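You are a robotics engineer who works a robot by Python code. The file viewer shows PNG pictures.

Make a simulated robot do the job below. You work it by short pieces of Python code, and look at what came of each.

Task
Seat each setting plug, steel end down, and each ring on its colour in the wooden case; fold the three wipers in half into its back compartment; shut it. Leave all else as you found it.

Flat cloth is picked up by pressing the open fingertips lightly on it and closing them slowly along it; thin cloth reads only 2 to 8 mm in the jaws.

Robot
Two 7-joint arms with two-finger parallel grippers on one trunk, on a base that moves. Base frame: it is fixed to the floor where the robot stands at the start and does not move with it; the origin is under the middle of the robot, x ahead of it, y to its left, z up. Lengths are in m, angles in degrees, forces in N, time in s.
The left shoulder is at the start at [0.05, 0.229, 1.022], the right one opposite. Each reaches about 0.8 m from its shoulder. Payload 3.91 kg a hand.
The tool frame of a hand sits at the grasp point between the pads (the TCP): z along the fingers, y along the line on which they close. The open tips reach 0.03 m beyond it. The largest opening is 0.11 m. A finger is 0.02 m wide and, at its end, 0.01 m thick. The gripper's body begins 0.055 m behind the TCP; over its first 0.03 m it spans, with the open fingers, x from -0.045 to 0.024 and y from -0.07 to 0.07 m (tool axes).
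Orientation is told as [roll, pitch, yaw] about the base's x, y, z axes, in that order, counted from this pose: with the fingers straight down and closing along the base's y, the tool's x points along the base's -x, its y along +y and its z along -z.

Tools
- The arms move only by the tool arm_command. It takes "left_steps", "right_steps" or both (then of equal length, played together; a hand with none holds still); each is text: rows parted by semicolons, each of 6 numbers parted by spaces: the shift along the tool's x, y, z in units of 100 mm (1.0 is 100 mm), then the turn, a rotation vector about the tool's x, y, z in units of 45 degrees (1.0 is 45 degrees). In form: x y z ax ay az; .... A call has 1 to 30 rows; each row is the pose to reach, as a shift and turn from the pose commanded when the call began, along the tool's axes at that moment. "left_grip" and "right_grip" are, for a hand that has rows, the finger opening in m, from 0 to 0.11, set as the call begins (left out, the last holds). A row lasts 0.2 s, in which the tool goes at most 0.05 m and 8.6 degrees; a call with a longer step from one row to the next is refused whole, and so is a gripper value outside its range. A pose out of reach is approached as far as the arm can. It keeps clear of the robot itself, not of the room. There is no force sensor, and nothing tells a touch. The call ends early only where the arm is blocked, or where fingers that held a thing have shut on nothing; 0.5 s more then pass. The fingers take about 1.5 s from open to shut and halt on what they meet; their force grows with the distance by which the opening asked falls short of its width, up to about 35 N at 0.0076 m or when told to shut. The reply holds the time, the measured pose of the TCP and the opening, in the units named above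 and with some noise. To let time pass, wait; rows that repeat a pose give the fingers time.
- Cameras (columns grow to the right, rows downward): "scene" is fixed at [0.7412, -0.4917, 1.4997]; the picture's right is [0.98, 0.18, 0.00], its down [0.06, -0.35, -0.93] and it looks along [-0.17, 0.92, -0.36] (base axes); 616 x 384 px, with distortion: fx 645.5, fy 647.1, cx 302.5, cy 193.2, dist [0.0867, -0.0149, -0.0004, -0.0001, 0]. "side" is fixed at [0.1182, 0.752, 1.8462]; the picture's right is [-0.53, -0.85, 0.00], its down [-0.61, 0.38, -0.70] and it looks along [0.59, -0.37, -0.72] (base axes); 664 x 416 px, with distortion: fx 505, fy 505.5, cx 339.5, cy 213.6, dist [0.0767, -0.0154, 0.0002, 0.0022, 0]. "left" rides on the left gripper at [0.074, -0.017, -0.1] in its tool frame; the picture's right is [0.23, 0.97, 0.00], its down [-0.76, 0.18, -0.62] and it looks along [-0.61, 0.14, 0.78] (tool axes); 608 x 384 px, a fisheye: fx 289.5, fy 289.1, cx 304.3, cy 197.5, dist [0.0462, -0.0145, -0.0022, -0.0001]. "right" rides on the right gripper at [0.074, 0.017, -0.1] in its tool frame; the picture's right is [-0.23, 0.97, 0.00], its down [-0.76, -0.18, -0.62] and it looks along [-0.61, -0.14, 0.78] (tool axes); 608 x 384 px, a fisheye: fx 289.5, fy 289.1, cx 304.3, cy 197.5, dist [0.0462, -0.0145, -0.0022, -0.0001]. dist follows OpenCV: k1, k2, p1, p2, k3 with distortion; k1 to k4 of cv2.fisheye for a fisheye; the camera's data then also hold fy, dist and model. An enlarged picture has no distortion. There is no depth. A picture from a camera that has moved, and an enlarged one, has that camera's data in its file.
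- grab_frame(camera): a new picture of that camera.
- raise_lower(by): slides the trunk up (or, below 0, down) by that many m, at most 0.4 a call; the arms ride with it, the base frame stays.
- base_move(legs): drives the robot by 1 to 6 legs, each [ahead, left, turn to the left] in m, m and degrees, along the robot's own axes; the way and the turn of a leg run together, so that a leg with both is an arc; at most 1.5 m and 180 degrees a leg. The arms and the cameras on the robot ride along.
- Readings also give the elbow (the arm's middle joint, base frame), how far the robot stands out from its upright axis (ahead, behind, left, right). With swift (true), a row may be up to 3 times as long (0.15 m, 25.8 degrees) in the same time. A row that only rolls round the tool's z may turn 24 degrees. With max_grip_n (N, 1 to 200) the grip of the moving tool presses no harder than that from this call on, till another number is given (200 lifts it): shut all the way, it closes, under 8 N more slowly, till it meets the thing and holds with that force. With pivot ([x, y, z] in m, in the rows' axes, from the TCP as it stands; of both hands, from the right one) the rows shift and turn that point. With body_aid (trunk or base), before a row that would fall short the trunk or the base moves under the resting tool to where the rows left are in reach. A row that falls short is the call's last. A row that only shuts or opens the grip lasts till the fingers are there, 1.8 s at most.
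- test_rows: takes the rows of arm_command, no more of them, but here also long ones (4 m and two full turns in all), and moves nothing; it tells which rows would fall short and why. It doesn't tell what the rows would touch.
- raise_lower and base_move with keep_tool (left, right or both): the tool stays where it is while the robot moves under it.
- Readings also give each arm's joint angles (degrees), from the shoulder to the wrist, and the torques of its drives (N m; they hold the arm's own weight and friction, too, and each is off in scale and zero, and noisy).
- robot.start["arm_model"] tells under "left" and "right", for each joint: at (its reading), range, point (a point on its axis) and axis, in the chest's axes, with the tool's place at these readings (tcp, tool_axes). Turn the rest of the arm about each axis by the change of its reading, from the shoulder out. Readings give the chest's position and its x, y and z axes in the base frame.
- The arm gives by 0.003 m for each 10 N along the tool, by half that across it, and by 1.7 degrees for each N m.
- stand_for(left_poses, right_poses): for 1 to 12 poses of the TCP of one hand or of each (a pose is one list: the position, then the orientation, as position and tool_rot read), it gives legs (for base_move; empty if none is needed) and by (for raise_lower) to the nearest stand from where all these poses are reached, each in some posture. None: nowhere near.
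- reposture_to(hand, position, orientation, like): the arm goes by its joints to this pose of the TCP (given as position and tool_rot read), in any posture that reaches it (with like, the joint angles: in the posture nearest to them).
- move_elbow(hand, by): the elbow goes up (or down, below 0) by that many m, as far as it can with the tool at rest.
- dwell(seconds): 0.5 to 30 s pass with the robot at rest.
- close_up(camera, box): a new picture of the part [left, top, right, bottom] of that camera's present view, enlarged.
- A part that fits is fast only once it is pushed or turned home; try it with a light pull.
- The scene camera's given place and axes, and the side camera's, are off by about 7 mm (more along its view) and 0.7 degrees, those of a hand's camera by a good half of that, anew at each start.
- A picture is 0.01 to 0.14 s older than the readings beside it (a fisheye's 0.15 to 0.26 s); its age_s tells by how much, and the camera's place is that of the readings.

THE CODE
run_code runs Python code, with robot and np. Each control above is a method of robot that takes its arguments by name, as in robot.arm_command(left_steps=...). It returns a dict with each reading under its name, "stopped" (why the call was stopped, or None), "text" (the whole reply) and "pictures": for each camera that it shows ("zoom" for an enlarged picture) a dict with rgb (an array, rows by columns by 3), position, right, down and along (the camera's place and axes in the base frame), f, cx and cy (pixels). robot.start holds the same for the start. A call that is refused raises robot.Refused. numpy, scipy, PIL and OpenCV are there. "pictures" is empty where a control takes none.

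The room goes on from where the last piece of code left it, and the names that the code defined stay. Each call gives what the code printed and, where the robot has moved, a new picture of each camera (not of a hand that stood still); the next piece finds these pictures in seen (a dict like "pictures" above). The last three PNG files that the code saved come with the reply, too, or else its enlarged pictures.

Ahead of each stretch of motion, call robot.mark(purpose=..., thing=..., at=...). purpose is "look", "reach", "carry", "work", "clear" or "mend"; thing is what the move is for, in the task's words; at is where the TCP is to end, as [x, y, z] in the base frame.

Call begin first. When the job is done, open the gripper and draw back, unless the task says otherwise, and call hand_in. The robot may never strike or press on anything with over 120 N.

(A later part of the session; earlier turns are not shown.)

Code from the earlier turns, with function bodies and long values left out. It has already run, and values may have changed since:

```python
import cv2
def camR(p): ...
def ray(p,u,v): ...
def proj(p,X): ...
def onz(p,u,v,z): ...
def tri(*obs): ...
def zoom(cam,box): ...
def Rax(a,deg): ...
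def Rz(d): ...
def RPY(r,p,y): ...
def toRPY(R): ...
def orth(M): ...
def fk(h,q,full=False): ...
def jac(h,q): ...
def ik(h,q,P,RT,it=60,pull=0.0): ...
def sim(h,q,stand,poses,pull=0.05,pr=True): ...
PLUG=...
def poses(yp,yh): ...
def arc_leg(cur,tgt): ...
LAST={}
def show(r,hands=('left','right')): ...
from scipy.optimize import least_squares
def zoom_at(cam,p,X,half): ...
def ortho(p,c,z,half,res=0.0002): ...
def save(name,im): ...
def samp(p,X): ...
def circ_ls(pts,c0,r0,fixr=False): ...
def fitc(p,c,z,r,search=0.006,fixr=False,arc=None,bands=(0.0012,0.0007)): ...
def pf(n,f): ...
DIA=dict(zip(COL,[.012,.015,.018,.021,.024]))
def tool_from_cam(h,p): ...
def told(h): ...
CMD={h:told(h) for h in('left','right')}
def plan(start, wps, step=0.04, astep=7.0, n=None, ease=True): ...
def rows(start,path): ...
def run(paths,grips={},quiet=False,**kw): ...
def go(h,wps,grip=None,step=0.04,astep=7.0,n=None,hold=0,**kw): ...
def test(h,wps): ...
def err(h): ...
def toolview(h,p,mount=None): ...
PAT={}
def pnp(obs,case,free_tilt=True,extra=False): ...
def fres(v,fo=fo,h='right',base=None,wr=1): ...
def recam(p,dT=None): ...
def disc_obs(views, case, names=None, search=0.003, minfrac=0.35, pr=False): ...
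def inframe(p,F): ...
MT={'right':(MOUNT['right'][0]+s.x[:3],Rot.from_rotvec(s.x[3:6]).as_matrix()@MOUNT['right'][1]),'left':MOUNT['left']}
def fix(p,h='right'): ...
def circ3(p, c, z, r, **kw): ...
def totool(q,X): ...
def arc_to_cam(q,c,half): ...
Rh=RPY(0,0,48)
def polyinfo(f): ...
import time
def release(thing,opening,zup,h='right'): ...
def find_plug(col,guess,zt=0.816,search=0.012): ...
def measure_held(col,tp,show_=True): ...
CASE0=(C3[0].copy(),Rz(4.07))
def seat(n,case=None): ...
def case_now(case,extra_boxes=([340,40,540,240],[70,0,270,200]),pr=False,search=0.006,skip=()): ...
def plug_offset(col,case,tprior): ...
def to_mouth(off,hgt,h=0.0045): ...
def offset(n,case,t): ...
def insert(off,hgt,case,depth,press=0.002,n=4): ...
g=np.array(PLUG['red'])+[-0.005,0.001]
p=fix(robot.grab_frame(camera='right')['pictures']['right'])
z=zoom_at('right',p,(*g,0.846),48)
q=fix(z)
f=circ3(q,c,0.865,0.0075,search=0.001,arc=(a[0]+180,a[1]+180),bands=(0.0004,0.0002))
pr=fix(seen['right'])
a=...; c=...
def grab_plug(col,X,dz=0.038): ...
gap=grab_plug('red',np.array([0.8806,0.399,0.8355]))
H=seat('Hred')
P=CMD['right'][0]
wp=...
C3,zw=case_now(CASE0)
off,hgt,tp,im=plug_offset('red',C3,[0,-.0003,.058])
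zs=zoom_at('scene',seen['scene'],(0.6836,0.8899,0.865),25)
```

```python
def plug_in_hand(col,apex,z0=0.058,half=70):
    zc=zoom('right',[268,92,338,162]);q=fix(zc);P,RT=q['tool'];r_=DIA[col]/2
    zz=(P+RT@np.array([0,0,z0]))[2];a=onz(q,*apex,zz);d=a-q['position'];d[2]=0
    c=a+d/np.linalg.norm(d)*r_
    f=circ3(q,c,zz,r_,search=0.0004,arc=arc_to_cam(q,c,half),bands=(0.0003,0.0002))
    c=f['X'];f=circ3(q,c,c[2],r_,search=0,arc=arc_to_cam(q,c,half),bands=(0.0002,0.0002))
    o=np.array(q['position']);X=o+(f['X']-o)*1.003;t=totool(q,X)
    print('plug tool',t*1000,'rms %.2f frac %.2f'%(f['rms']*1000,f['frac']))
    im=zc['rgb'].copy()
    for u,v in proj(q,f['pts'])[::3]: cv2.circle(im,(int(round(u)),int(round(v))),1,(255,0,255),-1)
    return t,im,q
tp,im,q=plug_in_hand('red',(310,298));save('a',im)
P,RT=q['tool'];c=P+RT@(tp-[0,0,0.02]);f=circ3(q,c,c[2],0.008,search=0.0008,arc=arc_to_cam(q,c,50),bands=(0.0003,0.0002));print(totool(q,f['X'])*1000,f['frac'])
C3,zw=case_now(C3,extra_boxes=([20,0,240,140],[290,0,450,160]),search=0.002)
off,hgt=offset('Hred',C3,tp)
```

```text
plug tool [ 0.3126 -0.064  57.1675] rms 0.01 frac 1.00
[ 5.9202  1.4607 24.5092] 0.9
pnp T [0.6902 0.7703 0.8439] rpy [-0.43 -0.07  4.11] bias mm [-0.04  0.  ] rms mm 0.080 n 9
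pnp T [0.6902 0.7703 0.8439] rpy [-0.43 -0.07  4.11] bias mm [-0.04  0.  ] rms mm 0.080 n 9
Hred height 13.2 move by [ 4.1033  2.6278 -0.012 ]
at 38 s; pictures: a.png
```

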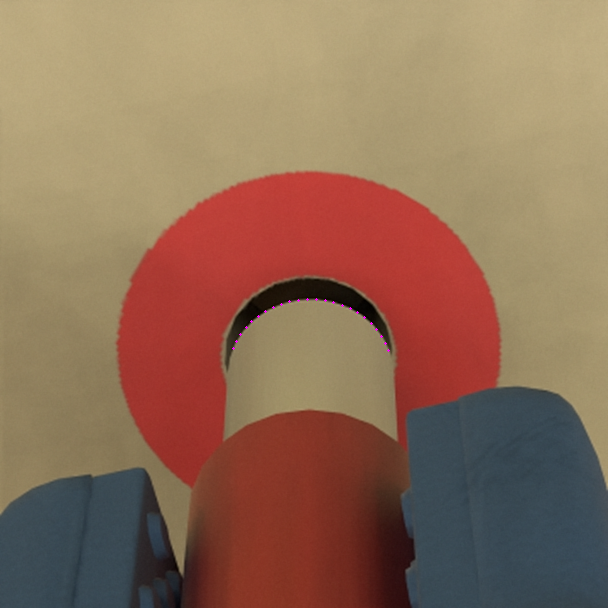

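```python
def along_ray(t,z): o=MT['right'][0];return o+(t-o)*(z-o[2])/(t[2]-o[2])
tp=along_ray(tp,0.058)
def seat_it(n,tp,case,depth,boxes,tol=0.0016,h=0.0045,press=0.0015):
    off,hgt=offset(n,case,tp)
    to_mouth(off,hgt,h)
    case,zw=case_now(case,extra_boxes=boxes,search=0.003)
    off,hgt=offset(n,case,tp)
    z1=zoom('right',[262,92,342,172])
    if np.linalg.norm(off)>tol: save('a',z1['rgb']);print('NOT inserted');return case
    insert(off,hgt,case,depth,press=press)
    case,zw=case_now(case,extra_boxes=boxes,search=0.003);offset(n,case,tp)
    z2=zoom('right',[262,92,342,172]);save('a',np.hstack([z1['rgb'],z2['rgb']]))
    zs=zoom_at('scene',seen['scene'],seat(n)+[0.003,0,0.02],25);save('b',zs['rgb'])
    return case
C3=seat_it('Hred',tp,C3,0.018,([20,0,240,140],[290,0,450,160]))
```

```text
Hred height 12.4 move by [ 3.7725  2.3874 -0.0109]
  told-cmd mm [ 0.14  0.05 -0.31] deg [ 0.27  0.02 -0.01] rpy [ 0.2  -0.19 47.99]
pnp T [0.6904 0.7703 0.8456] rpy [-0.47  0.04  4.13] bias mm [-0.03  0.  ] rms mm 0.076 n 8
pnp T [0.6904 0.7703 0.8456] rpy [-0.47  0.04  4.13] bias mm [-0.03  0.  ] rms mm 0.076 n 8
Hred height 3.1 move by [-0.2225  0.1959 -0.0016]
t 39.7 stopped None base [0.2722, 0.5608, 29.5] chest [0.271, 0.5597, 1.0219]
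  right [0.681, 0.89, 0.8832] [0.2, -0.1, 48.0] gap 0.015 q [105.9, -10.2, -109.2, 51.2, -63.8, 83.3, -141.5] elb [0.6459, 0.592, 1.0981] tq [15.11, 1.6, 4.65, -2.42, -0.01, -0.11, 0.12]
  told-cmd mm [-0.06  0.2  -0.18] deg [0.23 0.09 0.01] rpy [ 0.22 -0.11 48.01]
pnp T [0.69   0.7699 0.8446] rpy [-0.5  -0.01  4.15] bias mm [-0.03  0.  ] rms mm 0.066 n 8
pnp T [0.69   0.7699 0.8446] rpy [-0.5  -0.02  4.15] bias mm [-0.03  0.  ] rms mm 0.064 n 8
Hred height -18.3 move by [-0.1266 -0.4932  0.0042]
at 40 s; pictures: scene, right, side, a.png, b.png
```

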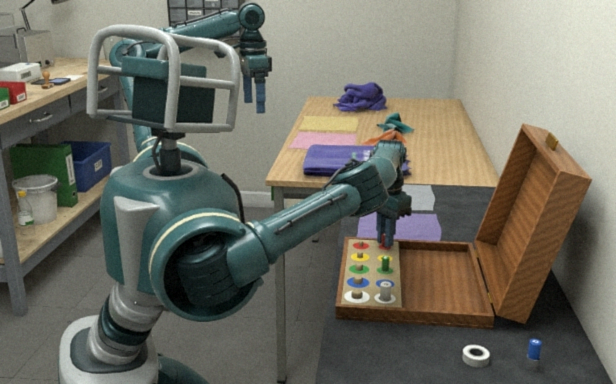

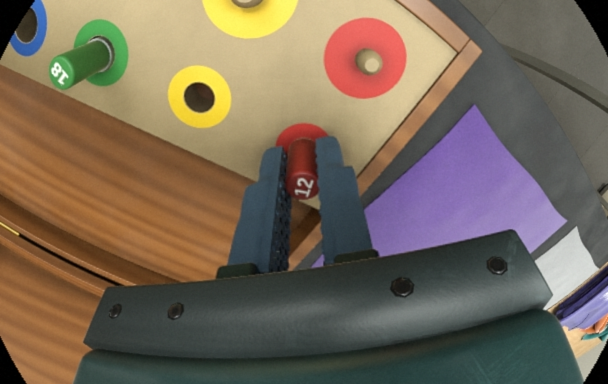

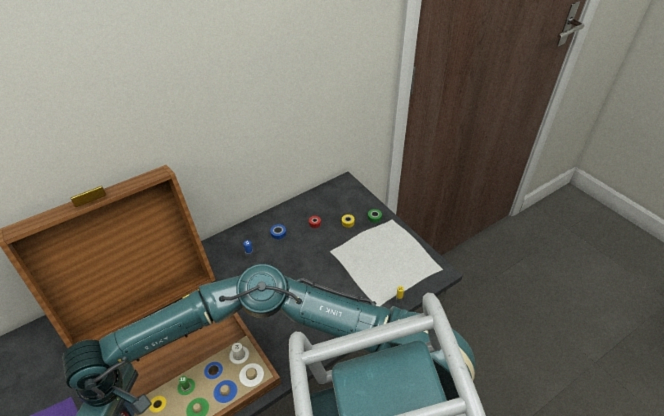

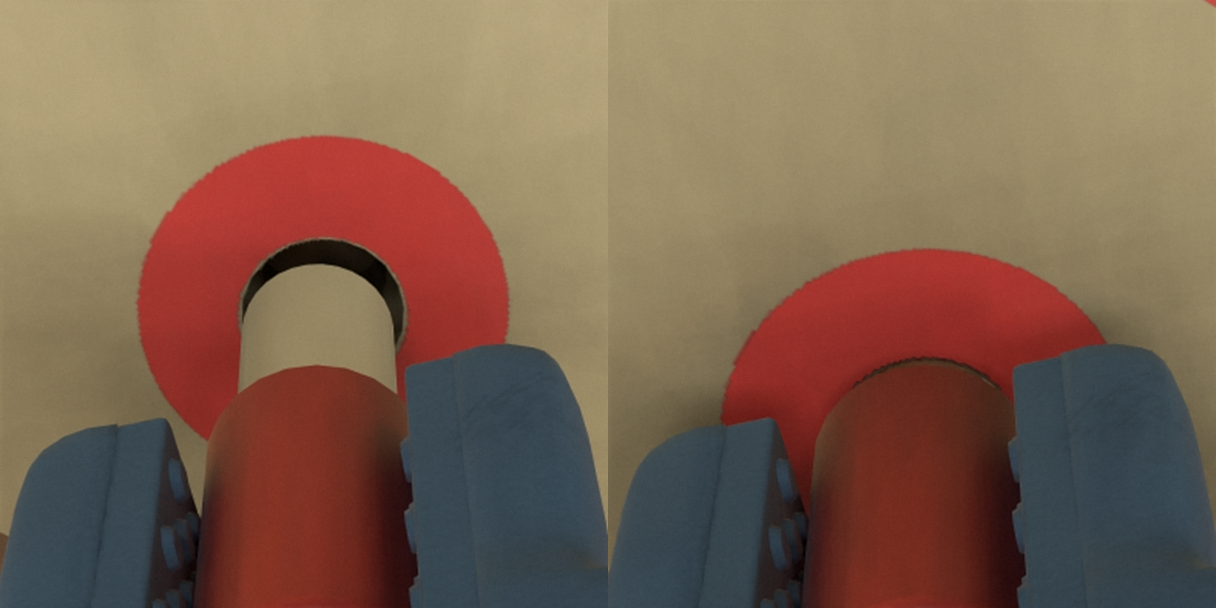

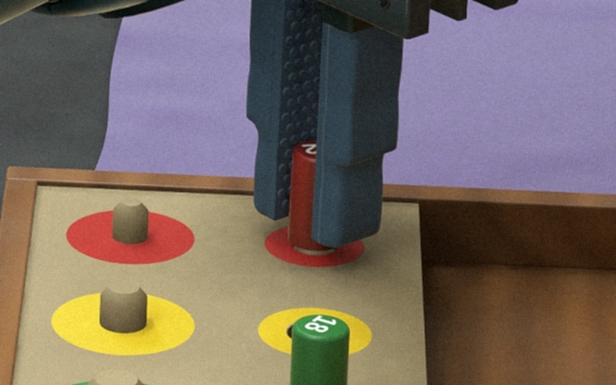

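```python
P,R=CMD['right'];run({'right':[(P-[0,0,0.003],R)]},quiet=True);time.sleep(0.3);Pt,_=err('right')
assert Pt[2]-CMD['right'][0][2]>0.001
release('red setting plug',0.04,0.93)
g=np.array(PLUG['yellow'])+[-0.008,0.001]
robot.mark(purpose='reach',thing='yellow setting plug',at=[g[0],g[1],0.876])
wp=[((0.69,0.83,0.95),RPY(0,0,45)),((0.70,0.50,0.96),RPY(0,0,15)),((g[0]+0.012,g[1]+0.03,0.945),RPY(0,0,-12)),((*g,0.912),RPY(0,0,-15))]
test('right',wp)
sim('right',LAST['right_joint angles'],(0.2711,0.5597,29.4,1.0225),[('a',*w) for w in wp]+[('g',(*g,0.875),RPY(0,0,-15))],pull=0)
```

```text
told-cmd mm [-0.15  0.19  2.43] deg [ 0.3   0.03 -0.  ] rpy [ 0.22 -0.2  48.  ]
every row is in reach
a        [ 115.    2. -106.   67.  -61.   87. -135.] err 0.000 0.0 elbow [0.67 0.53 1.15]
a        [ 137.   64. -117.  124.  -65.   93. -110.] err 0.000 0.0 elbow [0.66 0.2  1.13]
a        [ 118.  112.  -82.  137.  -71.  115. -110.] err 0.018 5.3 elbow [0.49 0.08 0.98]
a        [ 109.  123.  -81.  139.  -78.  114. -118.] err 0.000 0.0 elbow [0.43 0.08 0.98]
g        [ 107.  127.  -89.  141.  -85.  108. -121.] err 0.000 0.0 elbow [0.41 0.08 0.97]
at 42 s; pictures: scene, right, side
```

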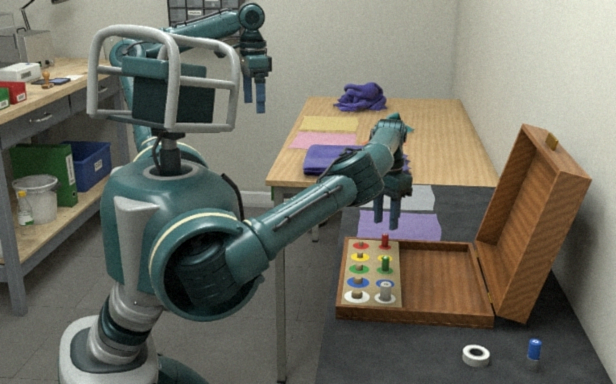

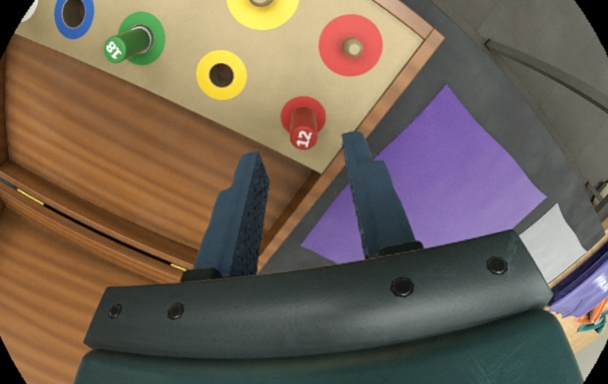

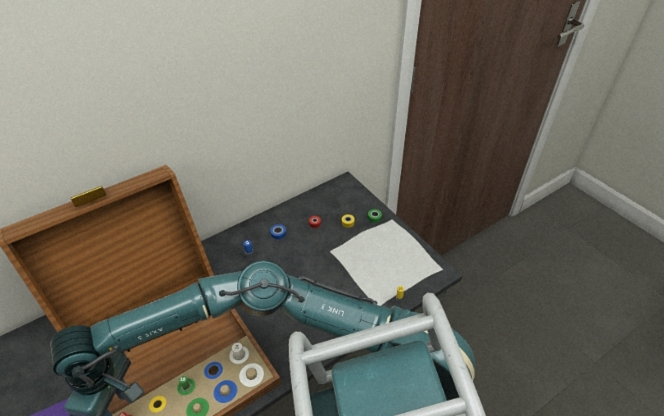

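```python
wp=[((0.69,0.83,0.945),RPY(0,0,45)),((0.70,0.50,0.945),RPY(0,0,15)),((g[0]+0.012,g[1]+0.03,0.928),RPY(0,0,-12)),((*g,0.910),RPY(0,0,-15))]
test('right',wp+[((*g,0.875),RPY(0,0,-15))])
r=go('right',wp);time.sleep(0.5);err('right')
def find_plug2(col,guess,zt=0.815,search=0.012):
    p=fix(robot.grab_frame(camera='right')['pictures']['right'])
    z=zoom_at('right',p,(*guess,zt+0.03),48);q=fix(z);r_=DIA[col]/2;rh=max(0.008,r_-0.001)
    gg=np.arange(-search,search+1e-9,0.0004);C=np.stack(np.meshgrid(gg,gg),-1).reshape(-1,2)+np.array(guess)
    a0=arc_to_cam(q,guess,0)[0]
    def sc(rr,zz,a1,a2,d=0.0005):
        th=np.radians(np.linspace(a0+a1,a0+a2,24));U=np.stack([np.cos(th),np.sin(th)],1)
        def ring(x):
            X=C[:,None,:]+x*U[None];return samp(q,np.concatenate([X,np.full(X.shape[:2]+(1,),zz)],-1))[0]
        return np.sqrt(np.minimum(np.linalg.norm(ring(rr-d)-ring(rr+d),axis=2),120)).mean(1)
    best=None
    for dz in np.arange(-0.005,0.0051,0.001):
        S=sc(max(r_,rh),zt+dz+0.022,-90,90)+sc(rh,zt+dz+0.049,100,260)+0.5*sc(r_,zt+dz+0.002,-70,70)
        if best is None or S.max()>best[0]: best=(S.max(),C[S.argmax()],zt+dz+0.022)
    _,c,zz=best
    f=circ3(q,c,zz,max(r_,rh),search=0.0008,arc=arc_to_cam(q,c,88),bands=(0.0003,0.0002))
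    im=z['rgb'].copy()
    for u,v in proj(q,f['pts'])[::3]: cv2.circle(im,(int(round(u)),int(round(v))),1,(255,0,255),-1)
    print(col,'shoulder',f['X'],'coarse',c,zz,'rms %.2f frac %.2f'%(f['rms']*1000,f['frac']),'tool',totool(q,f['X'])*1000)
    return f['X'],np.r_[c,zz],im
X,Xc,im=find_plug2('yellow',g);save('a',im)
```

```text
every row is in reach
t 46.0 stopped None base [0.2722, 0.5608, 29.5] chest [0.2711, 0.5597, 1.0227]
  right [0.6324, 0.2623, 0.9099] [0.0, -0.1, -15.0] gap 0.0398 q [104.9, 124.0, -79.0, 139.1, -77.5, 111.4, -118.9] elb [0.4251, 0.0759, 0.986] tq [-1.49, -3.92, 5.17, -0.39, -0.01, 0.06, 0.15]
  told-cmd mm [-0.57  0.24 -0.05] deg [-0.06 -0.1  -0.05] rpy [ -0.03  -0.11 -15.05]
yellow shoulder [0.6342 0.2665 0.8368] coarse [0.6329 0.2672] 0.841 rms 0.02 frac 1.00 tool [-1.0289  4.3742 73.1321]
at 46 s; pictures: scene, right, side, a.png
```

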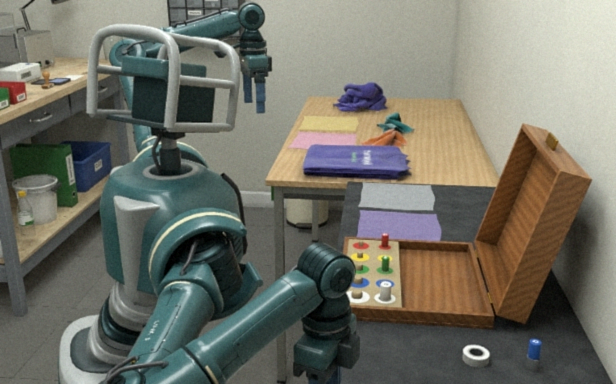

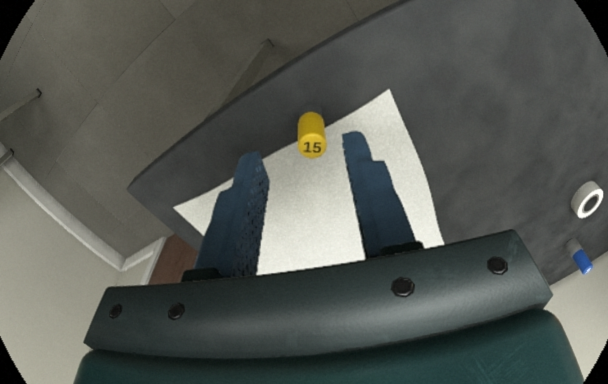

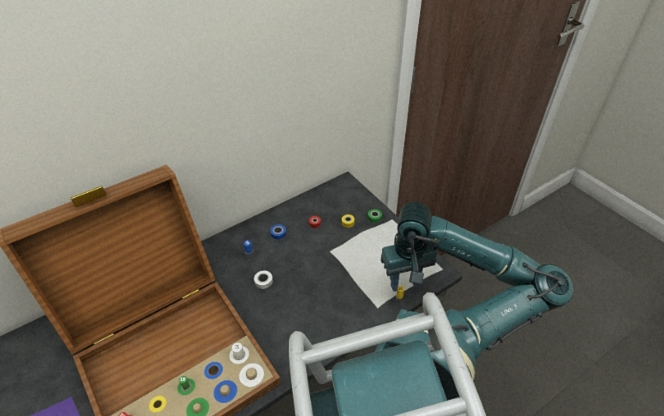

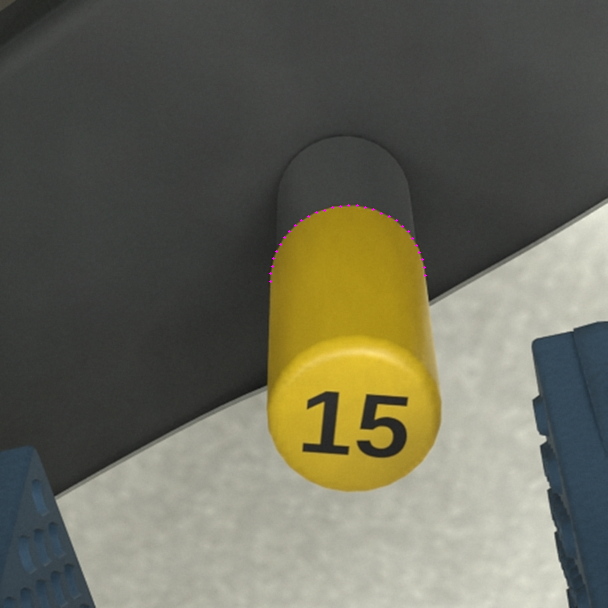

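```python
gap=grab_plug('yellow',X)
assert 0.012<gap<0.018
H=seat('Hyellow')+[0.0015,0.0015,0];print(H)
robot.mark(purpose='carry',thing='yellow setting plug',at=[H[0],H[1],0.883])
P=CMD['right'][0]
wp=[((P[0]+0.008,P[1]+0.012,0.92),RPY(0,0,-13)),((0.695,0.52,0.96),RPY(0,0,18)),((H[0]+0.002,H[1]-0.012,0.96),RPY(0,0,47)),((H[0],H[1],0.914),Rh)]
test('right',wp)
r=go('right',wp);time.sleep(0.5);err('right')
BX=([40,0,240,160],[300,0,500,200])
C3,zw=case_now(CASE0,extra_boxes=BX)
zc=zoom('right',[268,92,338,162]);save('a',zc['rgb'])
zs=zoom_at('scene',seen['scene'],(0.6874,0.8297,0.865),25);save('b',zs['rgb'])
```

```text
t 48.4 stopped None base [0.2722, 0.5608, 29.5] chest [0.271, 0.5598, 1.0221]
  right [0.6344, 0.2668, 0.875] [0.0, -0.1, -15.1] gap 0.0146 q [94.5, 126.4, -81.5, 140.8, -82.3, 99.6, -120.7] elb [0.4088, 0.0749, 1.0122] tq [-1.7, -1.72, 5.31, -0.49, 0.04, -0.05, 0.08]
[0.6847 0.8298 0.8431]
every row is in reach
t 52.5 stopped None base [0.2722, 0.5608, 29.5] chest [0.2711, 0.5596, 1.023]
  right [0.6847, 0.8299, 0.9138] [0.2, 0.0, 47.9] gap 0.0146 q [97.4, 4.5, -85.5, 70.7, -84.6, 97.1, -131.7] elb [0.697, 0.5319, 1.0639] tq [15.68, -0.12, 6.14, -0.35, 0.15, -0.05, 0.05]
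  told-cmd mm [ 0.26  0.04 -0.09] deg [ 0.13  0.17 -0.09] rpy [ 0.21  0.02 47.91]
pnp T [0.6888 0.7709 0.8423] rpy [-0.32  0.1   4.28] bias mm [-0.01  0.  ] rms mm 0.056 n 9
pnp T [0.6888 0.7709 0.8423] rpy [-0.33  0.1   4.28] bias mm [-0.01  0.  ] rms mm 0.055 n 9
at 52 s; pictures: scene, right, side, a.png, b.png
```

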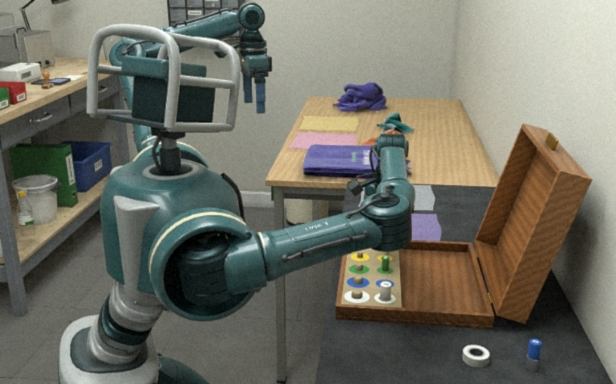

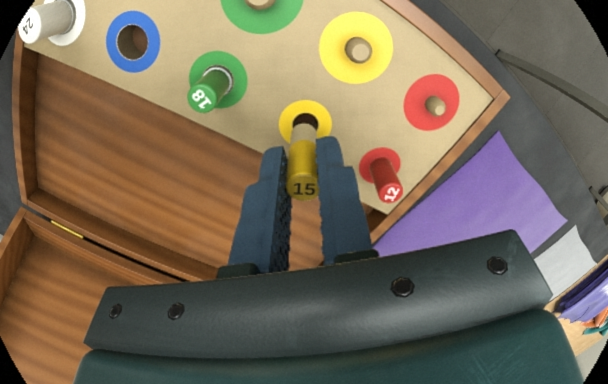

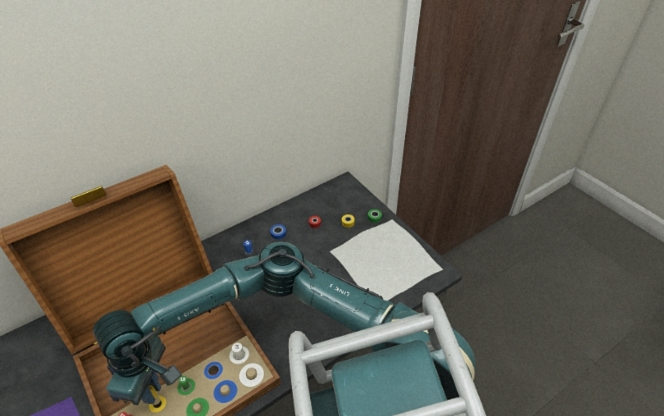

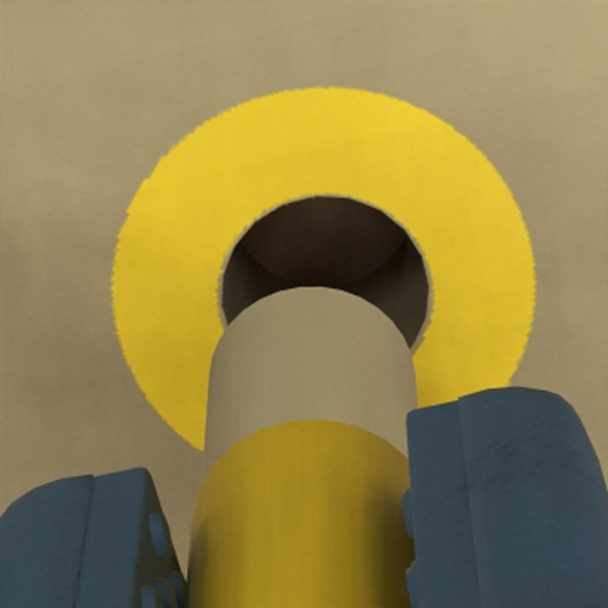

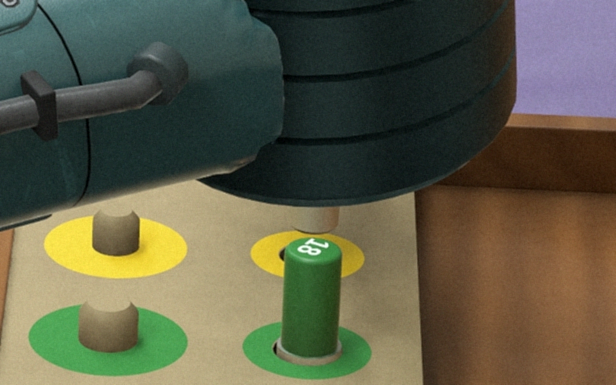

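```python
tp,im,q=plug_in_hand('yellow',(313,286),half=78)
assert abs(tp[2]-0.058)<0.0025
tp=along_ray(tp,0.5*(tp[2]+0.058))
C3=seat_it('Hyellow',tp,C3,0.0185,BX,press=0.0025)
```

```text
plug tool [-0.0286 -0.0382 56.6609] rms 0.04 frac 1.00
Hyellow height 14.6 move by [-0.7552  0.6765 -0.0029]
  told-cmd mm [-0.19  0.22 -0.3 ] deg [ 0.12  0.24 -0.12] rpy [ 0.26  0.08 47.88]
pnp T [0.6881 0.7706 0.8446] rpy [-0.45  0.12  4.34] bias mm [-0.01  0.  ] rms mm 0.057 n 9
pnp T [0.6881 0.7706 0.8446] rpy [-0.45  0.12  4.34] bias mm [-0.02  0.  ] rms mm 0.058 n 9
Hyellow height 2.2 move by [-0.1983 -0.5883  0.005 ]
t 54.7 stopped None base [0.2722, 0.5608, 29.5] chest [0.2707, 0.5594, 1.0231]
  right [0.6835, 0.8301, 0.8835] [0.2, -0.1, 47.9] gap 0.0146 q [94.5, 5.0, -87.1, 72.3, -86.5, 94.3, -131.0] elb [0.6998, 0.5299, 1.0492] tq [13.16, -0.54, 4.98, 0.38, 0.05, -0.12, 0.08]
  told-cmd mm [-0.1  -0.06  2.6 ] deg [ 0.23  0.14 -0.07] rpy [ 0.25 -0.08 47.93]
pnp T [0.688  0.7705 0.8439] rpy [-0.39  0.05  4.36] bias mm [-0.01  0.  ] rms mm 0.060 n 8
pnp T [0.688  0.7705 0.8439] rpy [-0.39  0.05  4.36] bias mm [-0.01  0.  ] rms mm 0.058 n 8
Hyellow height -17.5 move by [-0.368   0.1292 -0.0007]
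at 55 s; pictures: scene, right, side, a.png, b.png
```

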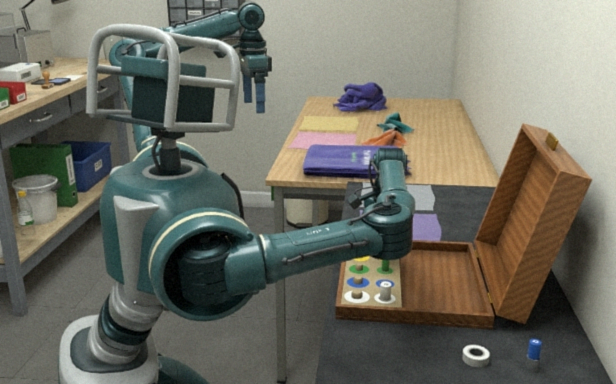

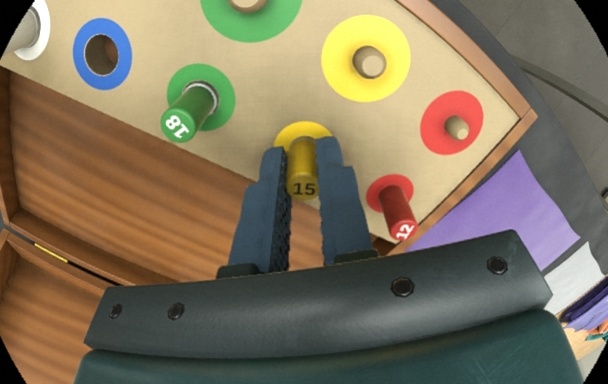

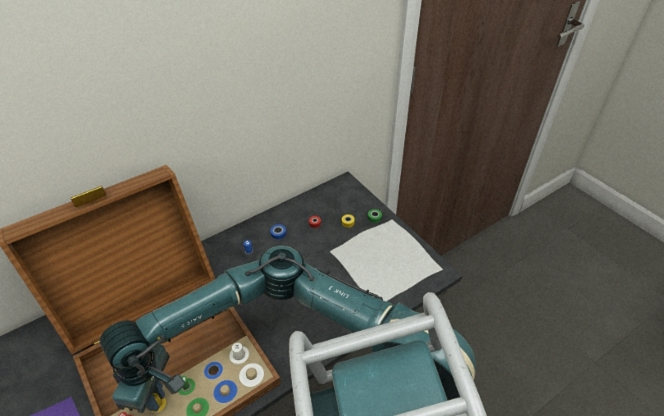

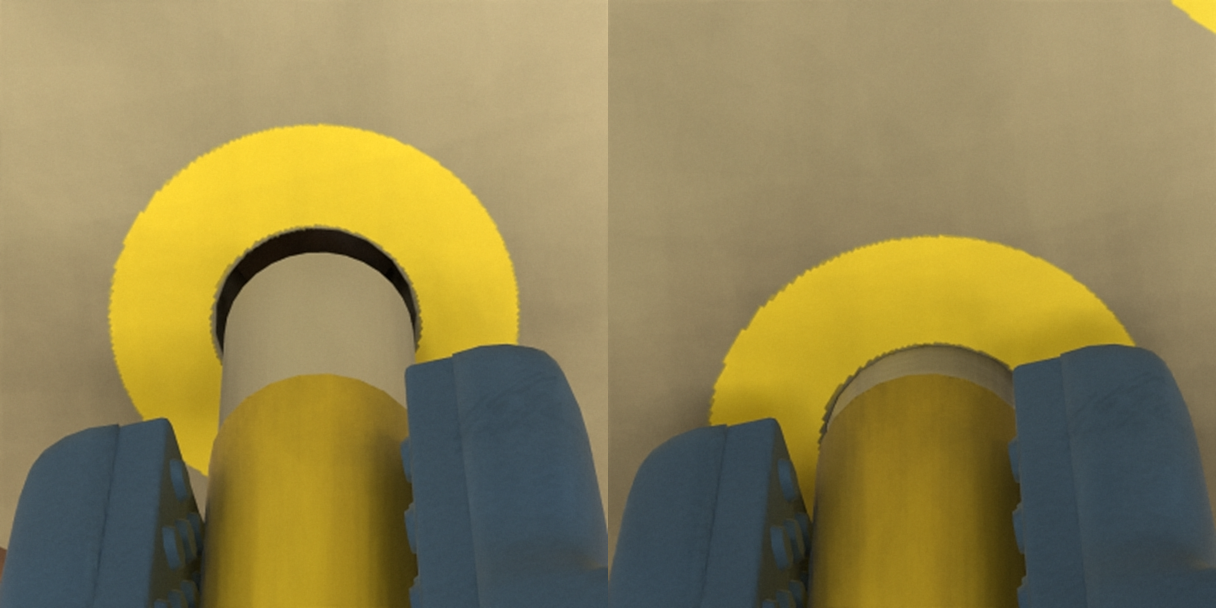

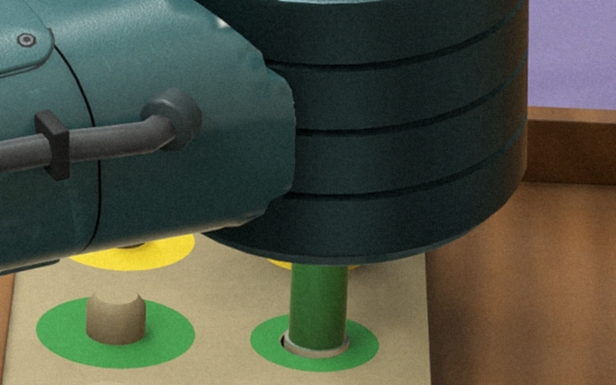

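```python
release('yellow setting plug',0.042,0.93)
g=np.array([0.954,0.5115])
robot.mark(purpose='reach',thing='blue setting plug',at=[g[0],g[1],0.874])
wp=[((0.695,0.78,0.947),RPY(0,0,45)),((0.79,0.575,0.947),RPY(0,0,22)),((0.90,0.513,0.935),RPY(0,0,10)),((*g,0.910),RPY(0,0,8))]
test('right',wp+[((*g,0.872),RPY(0,0,8))])
r=go('right',wp);time.sleep(0.5);err('right')
X,Xc,im=find_plug2('blue',g);save('a',im)
```

```text
every row is in reach
t 59.4 stopped None base [0.2721, 0.5608, 29.5] chest [0.271, 0.5598, 1.0221]
  right [0.9539, 0.5113, 0.9095] [0.0, 0.1, 8.0] gap 0.0418 q [96.7, 45.3, -86.7, 60.2, -89.9, 99.5, -143.5] elb [0.7291, 0.3179, 1.05] tq [15.03, -1.34, 5.46, 0.6, -0.01, -0.1, 0.12]
  told-cmd mm [-0.37 -0.36 -0.44] deg [-0.07  0.11  0.02] rpy [-0.05  0.12  8.02]
blue shoulder [0.9559 0.5126 0.8403] coarse [0.9556 0.5127] 0.842 rms 0.02 frac 1.00 tool [-2.6342  1.1899 69.2249]
at 59 s; pictures: scene, right, side, a.png
```

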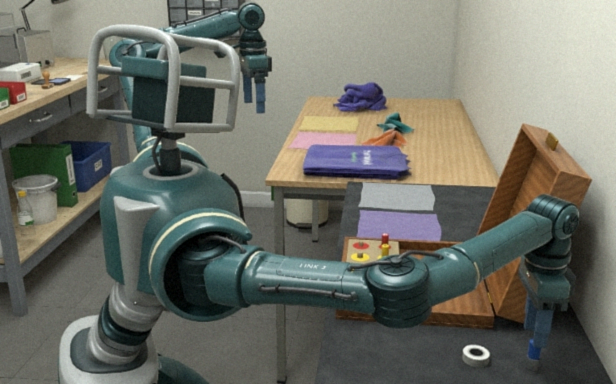

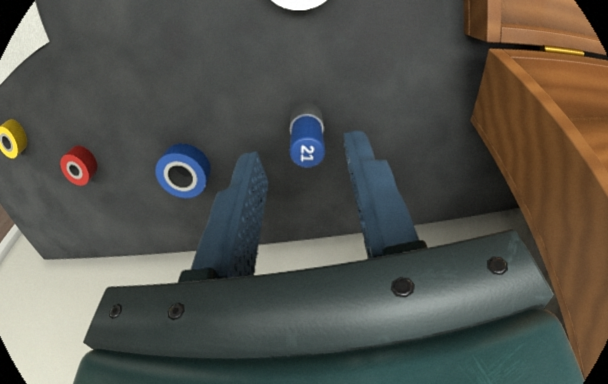

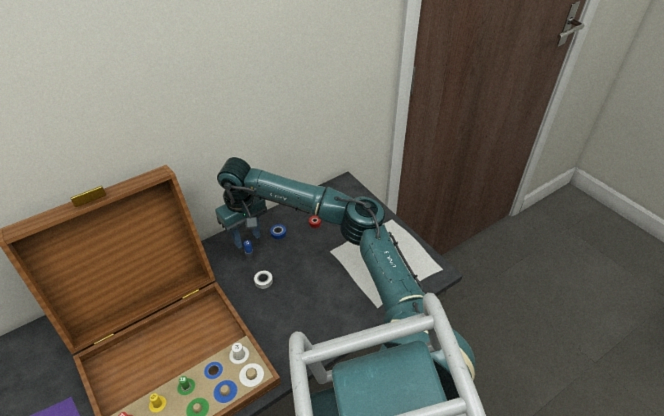

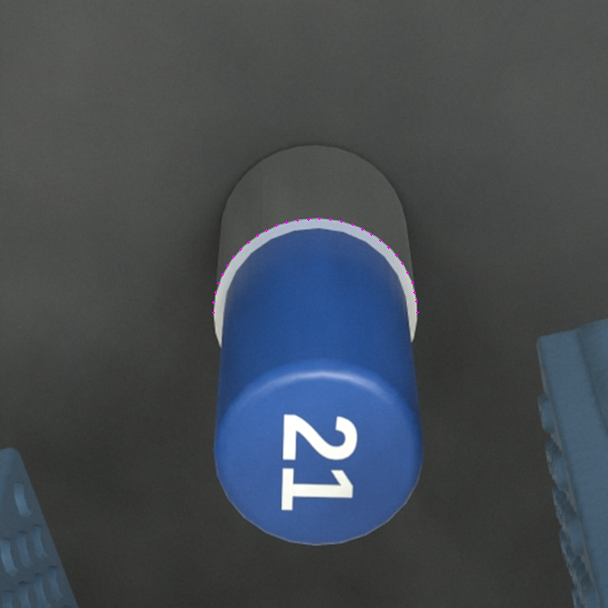

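```python
gap=grab_plug('blue',X)
assert 0.015<gap<0.021
H=seat('Hblue')+[-0.001,0.001,0];print(H)
robot.mark(purpose='carry',thing='blue setting plug',at=[H[0],H[1],0.883])
P=CMD['right'][0]
wp=[((P[0]-0.012,P[1],0.925),RPY(0,0,9)),((0.83,0.545,0.955),RPY(0,0,22)),((H[0]+0.018,H[1]-0.006,0.955),RPY(0,0,46)),((H[0],H[1],0.914),Rh)]
test('right',wp)
r=go('right',wp);time.sleep(0.5);err('right')
BX=([100,0,280,160],[330,20,560,250])
C3,zw=case_now(CASE0,extra_boxes=BX)
zc=zoom('right',[268,92,338,162]);save('a',zc['rgb'])
```

```text
t 61.8 stopped None base [0.2722, 0.5608, 29.5] chest [0.2711, 0.5598, 1.0221]
  right [0.9557, 0.5132, 0.8782] [0.0, 0.1, 8.1] gap 0.018 q [93.5, 45.4, -87.1, 60.7, -90.5, 96.0, -143.4] elb [0.7302, 0.318, 1.037] tq [15.15, -1.43, 5.63, 0.36, 0.08, -0.01, 0.03]
[0.6907 0.7096 0.8431]
every row is in reach
t 64.6 stopped None base [0.2722, 0.5608, 29.5] chest [0.2713, 0.5596, 1.0215]
  right [0.6897, 0.71, 0.9139] [-0.2, 0.0, 47.8] gap 0.0177 q [97.8, 27.0, -84.8, 99.2, -81.8, 97.6, -125.5] elb [0.7331, 0.416, 1.0621] tq [13.77, -0.26, 7.08, -0.67, 0.15, -0.07, 0.07]
  told-cmd mm [-0.71  0.15 -0.09] deg [-0.09 -0.16 -0.2 ] rpy [-0.17 -0.04 47.8 ]
pnp T [0.6874 0.7685 0.8431] rpy [0.   0.   4.07] bias mm [0. 0.] rms mm 0.000 n 0
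pnp T [0.6874 0.7685 0.8431] rpy [0.   0.   4.07] bias mm [0. 0.] rms mm 0.000 n 0
at 65 s; pictures: scene, right, side, a.png
```

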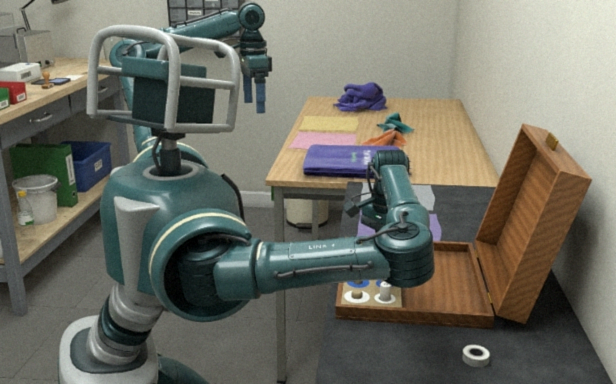

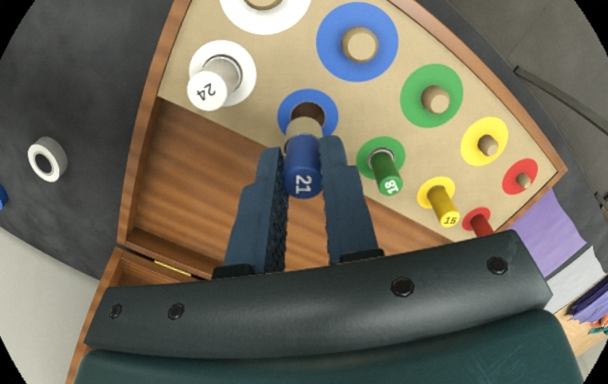

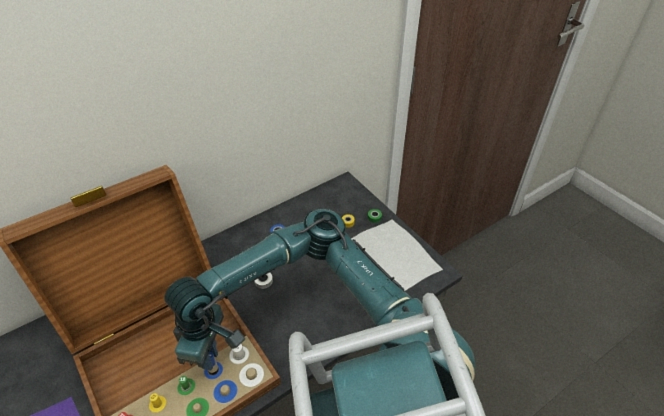

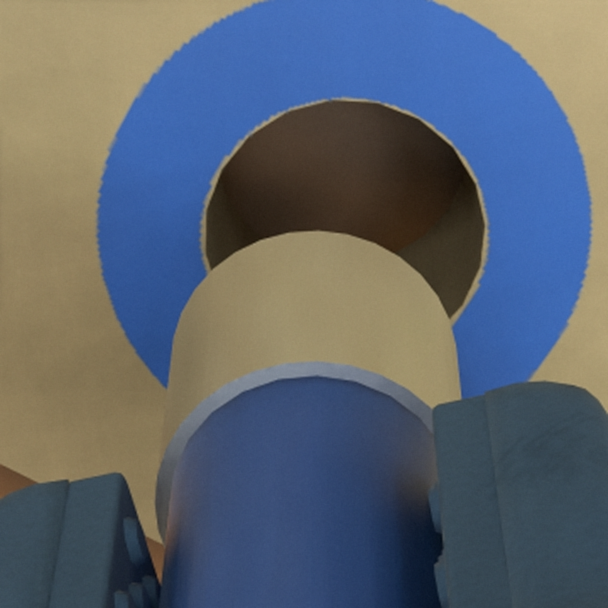

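```python
def init_case(pts,p=None):
    p=fix(p or robot.grab_frame(camera='right')['pictures']['right'])
    def res(v): 
        R=Rz(v[3]);return np.concatenate([proj(p,v[:3]+R@PAT[n][0])[0]-uv for n,uv in pts.items()])
    s=least_squares(res,[*CASE0[0],4.0],x_scale=[1e-3]*3+[.3]);print(s.x,np.round(s.fun,1));return s.x[:3],Rz(s.x[3])
C3=init_case({'Dblue':(357,42),'Dgreen':(432,96),'Dyellow':(485,141),'Dred':(520,177),'Hwhite':(222,74),'Hgreen':(381,160)})
C3,zw=case_now(C3,extra_boxes=BX,search=0.003,pr=True)
tp,im,q=plug_in_hand('blue',(318,231),half=78);save('a',im)
offset('Hblue',C3,tp)
```

```text
[0.6821 0.7699 0.8358 4.553 ] [ 0.1  0.4 -0.1  0.3 -0.1  0.7  0.7 -0.1 -0.1 -0.  -0.3 -1.2]
pnp T [0.6822 0.7701 0.836 ] rpy [-0.51  0.43  4.39] bias mm [0. 0.] rms mm 0.089 n 10
Hred       c -0.0001 0.1201 d 29.97 rms 0.09 frac 0.81
Dred       c -0.0560 0.1200 d 38.92 rms 0.08 frac 0.97
Hyellow    c 0.0001 0.0600 d 33.14 rms 0.07 frac 0.82
Dyellow    c -0.0560 0.0600 d 42.12 rms 0.07 frac 1.00
Hgreen     c -0.0000 0.0000 d 36.00 rms 0.07 frac 0.82
Dgreen     c -0.0560 0.0001 d 44.80 rms 0.05 frac 1.00
Hblue      c -0.0000 -0.0600 d 38.98 rms 0.05 frac 0.75
Dblue      c -0.0560 -0.0600 d 47.92 rms 0.03 frac 1.00
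Hwhite     c -0.0000 -0.1201 d 42.07 rms 0.05 frac 0.81
Dwhite     c -0.0558 -0.1199 d 51.04 rms 0.05 frac 0.53
pnp T [0.6822 0.7701 0.836 ] rpy [-0.5   0.43  4.39] bias mm [0. 0.] rms mm 0.086 n 10
plug tool [-0.1412  0.0811 59.5019] rms 0.04 frac 1.00
Hblue height 17.9 move by [-3.2115  0.6251  0.0161]
at 65 s; pictures: a.png
```

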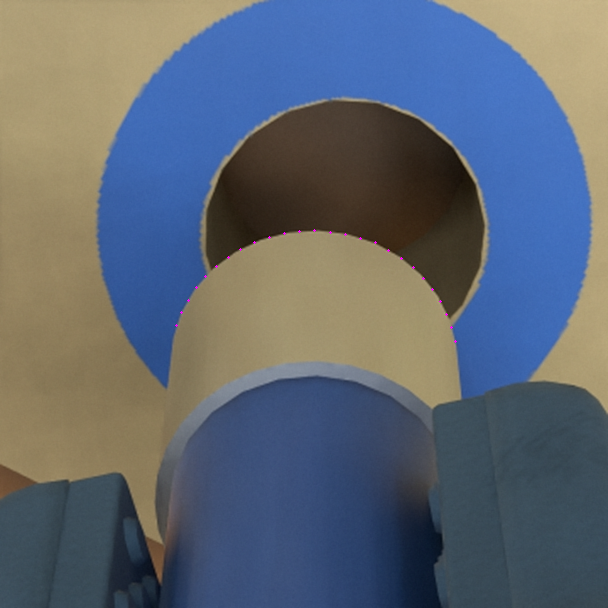

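```python
def case_now(case,extra_boxes=(),pr=False,search=0.006,skip=()):
    zw=zoom('right',[170,0,430,260]);vs=[fix(zw)]+[fix(zoom('right',b)) for b in extra_boxes]
    names=[n for n in PAT if n not in skip];best=None
    cam=np.array(vs[0]['position'])
    for dz in (0,-0.004,0.004,-0.008,0.008):
        c=(case[0]+[0,0,dz],case[1]);o=disc_obs(vs[:1],c,names,search=search)
        sc=sum(len(x[2]) for x in o)
        if best is None or sc>best[0]: best=(sc,o,c)
        if len(o)>=4 and dz==0: break
    assert len(best[1])>=2,'no discs'
    case=pnp(best[1],best[2],free_tilt=len(best[1])>2)
    o=disc_obs(vs,case,names,search=0.002);case=pnp(o,case)
    o=disc_obs(vs,case,names,search=0,pr=pr);case=pnp(o,case)
    assert len(o)>=3
    return case,zw
C3=seat_it('Hblue',tp,C3,0.0185,BX,h=0.007,press=0.0025)
```

```text
Hblue height 17.9 move by [-3.2115  0.6251  0.0161]
  told-cmd mm [-0.19  0.34  1.77] deg [ 0.07 -0.13 -0.25] rpy [-0.05 -0.14 47.75]
pnp T [0.6854 0.7696 0.8439] rpy [-0.48  0.6   4.35] bias mm [-0.02  0.  ] rms mm 0.087 n 7
pnp T [0.6854 0.7696 0.8439] rpy [-0.44  0.39  4.35] bias mm [-0.  0.] rms mm 0.080 n 10
pnp T [0.6854 0.7696 0.8439] rpy [-0.44  0.39  4.35] bias mm [0. 0.] rms mm 0.087 n 10
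Hblue height 1.0 move by [ 2.5361 -1.0158 -0.0074]
NOT inserted
at 65 s; pictures: scene, right, side, a.png
```

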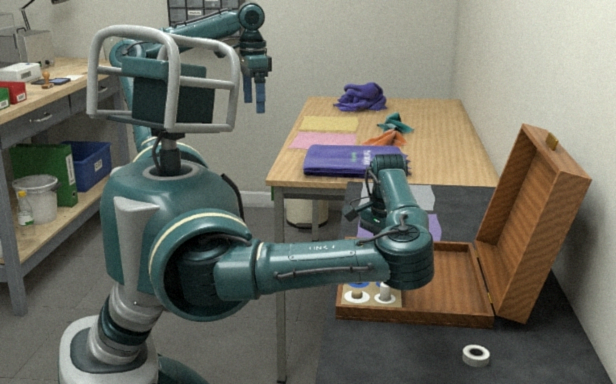

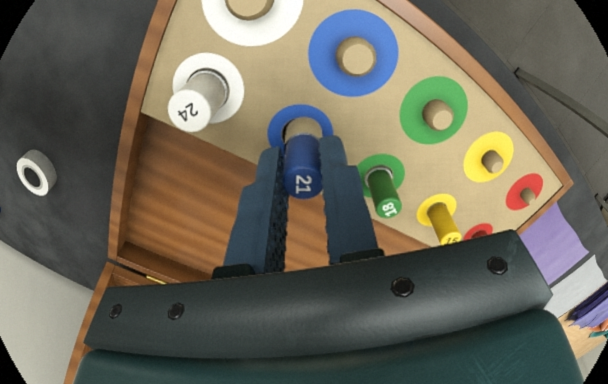

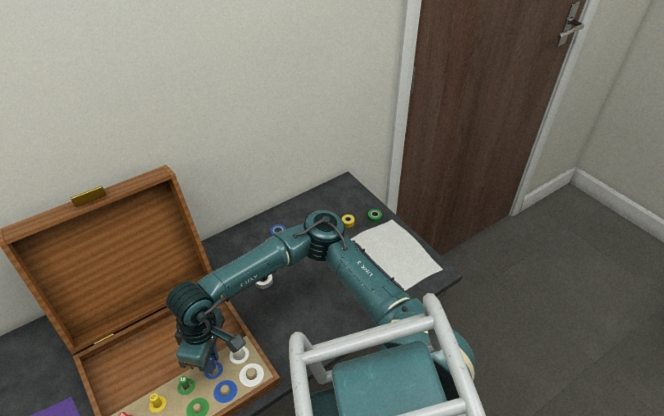

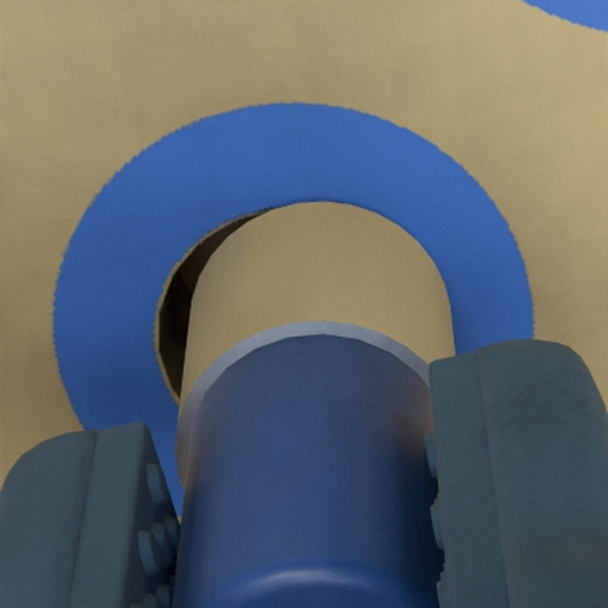

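```python
P,R=CMD['right']
robot.mark(purpose='mend',thing='blue setting plug',at=[float(P[0]+0.0025),float(P[1]-0.001),float(P[2]+0.005)])
t=P+[0.0025,-0.001,0.005]
run({'right':[(P+[0,0,0.005],R),(t,R),(t,R),(t,R)]},quiet=True);err('right')
C3,zw=case_now(C3,extra_boxes=BX,search=0.003)
print(zw['age_s'])
tp2,im,q=plug_in_hand('blue',(318,231),half=70);save('a',im)
off,hgt=offset('Hblue',C3,tp)
```

```text
told-cmd mm [-0.22  0.4   0.05] deg [-0.07 -0.12 -0.25] rpy [-0.14 -0.03 47.75]
pnp T [0.6855 0.7697 0.8441] rpy [-0.57  0.31  4.34] bias mm [0. 0.] rms mm 0.078 n 7
pnp T [0.6855 0.7697 0.8441] rpy [-0.54  0.37  4.36] bias mm [0. 0.] rms mm 0.081 n 10
pnp T [0.6855 0.7697 0.8441] rpy [-0.54  0.37  4.36] bias mm [0. 0.] rms mm 0.089 n 10
0.241
plug tool [-0.0116  0.0843 59.23  ] rms 0.01 frac 1.00
Hblue height 4.0 move by [ 0.207   0.1731 -0.0029]
at 66 s; pictures: scene, right, side, a.png
```

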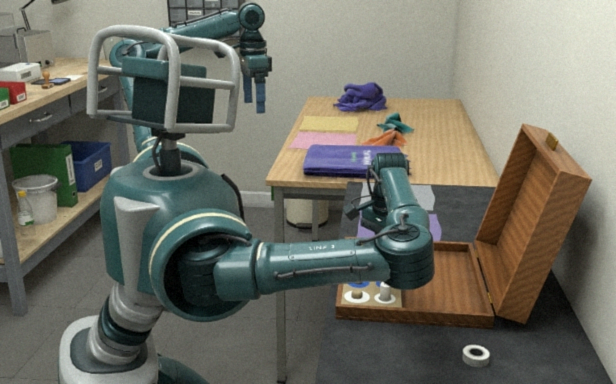

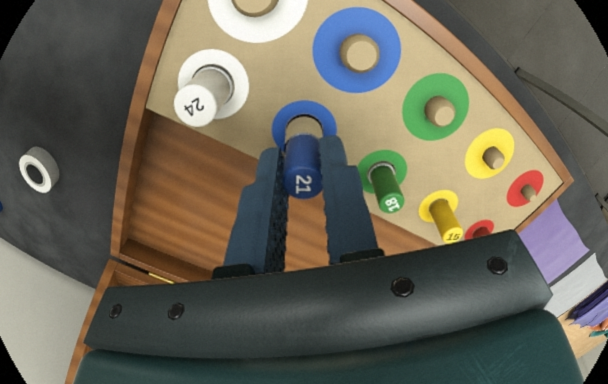

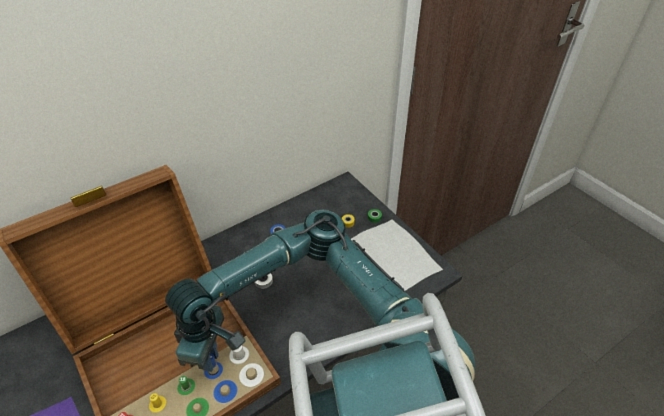

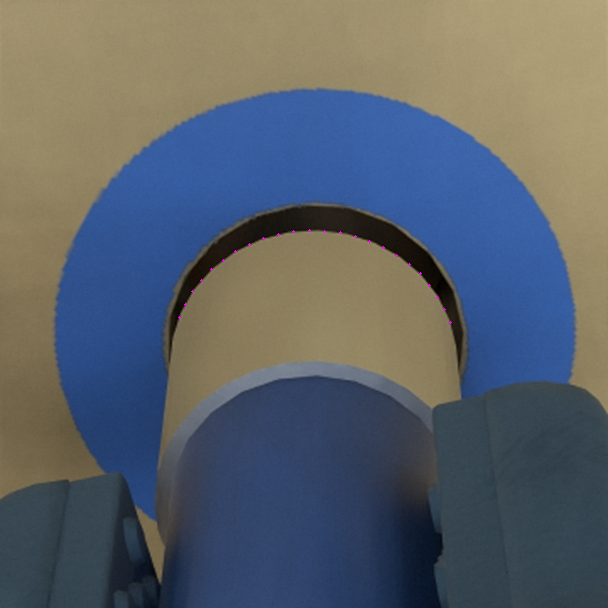

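```python
robot.mark(purpose='carry',thing='blue setting plug',at=[float(CMD['right'][0][0]),float(CMD['right'][0][1]),0.884])
insert(off,hgt,C3,0.0185,press=0.0025)
C3,zw=case_now(C3,extra_boxes=BX,search=0.003);off,hgt=offset('Hblue',C3,tp)
z2=zoom('right',[262,92,342,172]);save('b',z2['rgb'])
assert hgt<-0.0172
release('blue setting plug',0.062,0.925)
RG={'white':(0.861,0.516),'blue':(0.984,0.413),'red':(0.965,0.311),'yellow':(0.921,0.231),'green':(0.899,0.156)}
g=np.array(RG['white'])
robot.mark(purpose='reach',thing='white ring',at=[g[0],g[1],0.849])
wp=[((0.735,0.665,0.935),RPY(0,0,42)),((g[0]-0.012,g[1]+0.012,0.905),RPY(0,0,16)),((*g,0.877),RPY(0,0,14))]
r=go('right',wp,hold=2);err('right')
def find_ring(col,guess,ztop=0.830,search=0.010):
    p=fix(robot.grab_frame(camera='right')['pictures']['right'])
    z=zoom_at('right',p,(*guess,ztop-0.005),55);q=fix(z);ri=DIA[col]/2;ro=ri+0.0105
    fi=fitc(q,guess,ztop,ri,search=search);pf('in',fi)
    a=arc_to_cam(q,fi['c'],85)
    fo_=fitc(q,fi['c'],ztop,fi['r']*ro/ri,search=0,bands=(0.0008,0.0003));pf('out',fo_)
    o=np.array(q['position']);X=o+(np.r_[fo_['c'],ztop]-o)*ro/fo_['r']
    Xi=o+(np.r_[fi['c'],ztop]-o)*ri/fi['r']
    im=z['rgb'].copy()
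    for f in(fi,fo_):
        for u,v in proj(q,f['pts'])[::3]: cv2.circle(im,(int(round(u)),int(round(v))),1,(255,0,255),-1)
    print(col,'top by outer',X,'by inner',Xi,'tool',totool(q,X)*1000)
    return X,im,q
X,im,q=find_ring('white',g);save('a',im)
```

```text
t 67.6 stopped None base [0.2722, 0.5608, 29.5] chest [0.271, 0.5595, 1.0216]
  right [0.6893, 0.7096, 0.885] [-0.1, -0.1, 47.8] gap 0.0177 q [94.9, 27.6, -86.4, 100.5, -84.8, 95.0, -125.2] elb [0.735, 0.414, 1.047] tq [11.93, -1.8, 5.0, -0.17, 0.04, -0.03, 0.08]
  told-cmd mm [-0.25  0.07  1.97] deg [ 0.03 -0.15 -0.23] rpy [-0.09 -0.12 47.77]
pnp T [0.6854 0.7697 0.8414] rpy [-0.54  0.24  4.35] bias mm [0.02 0.  ] rms mm 0.067 n 6
pnp T [0.6854 0.7697 0.8414] rpy [-0.56  0.38  4.35] bias mm [-0.01  0.  ] rms mm 0.080 n 9
pnp T [0.6854 0.7697 0.8414] rpy [-0.56  0.39  4.35] bias mm [-0.01  0.  ] rms mm 0.073 n 9
Hblue height -16.4 move by [-0.1006  0.3039 -0.0025]
Traceback (most recent call last):
  File "code43", line 6, in <module>
    assert hgt<-0.0172
           ^^^^^^^^^^^
AssertionError
at 68 s; pictures: scene, right, side, b.png
```

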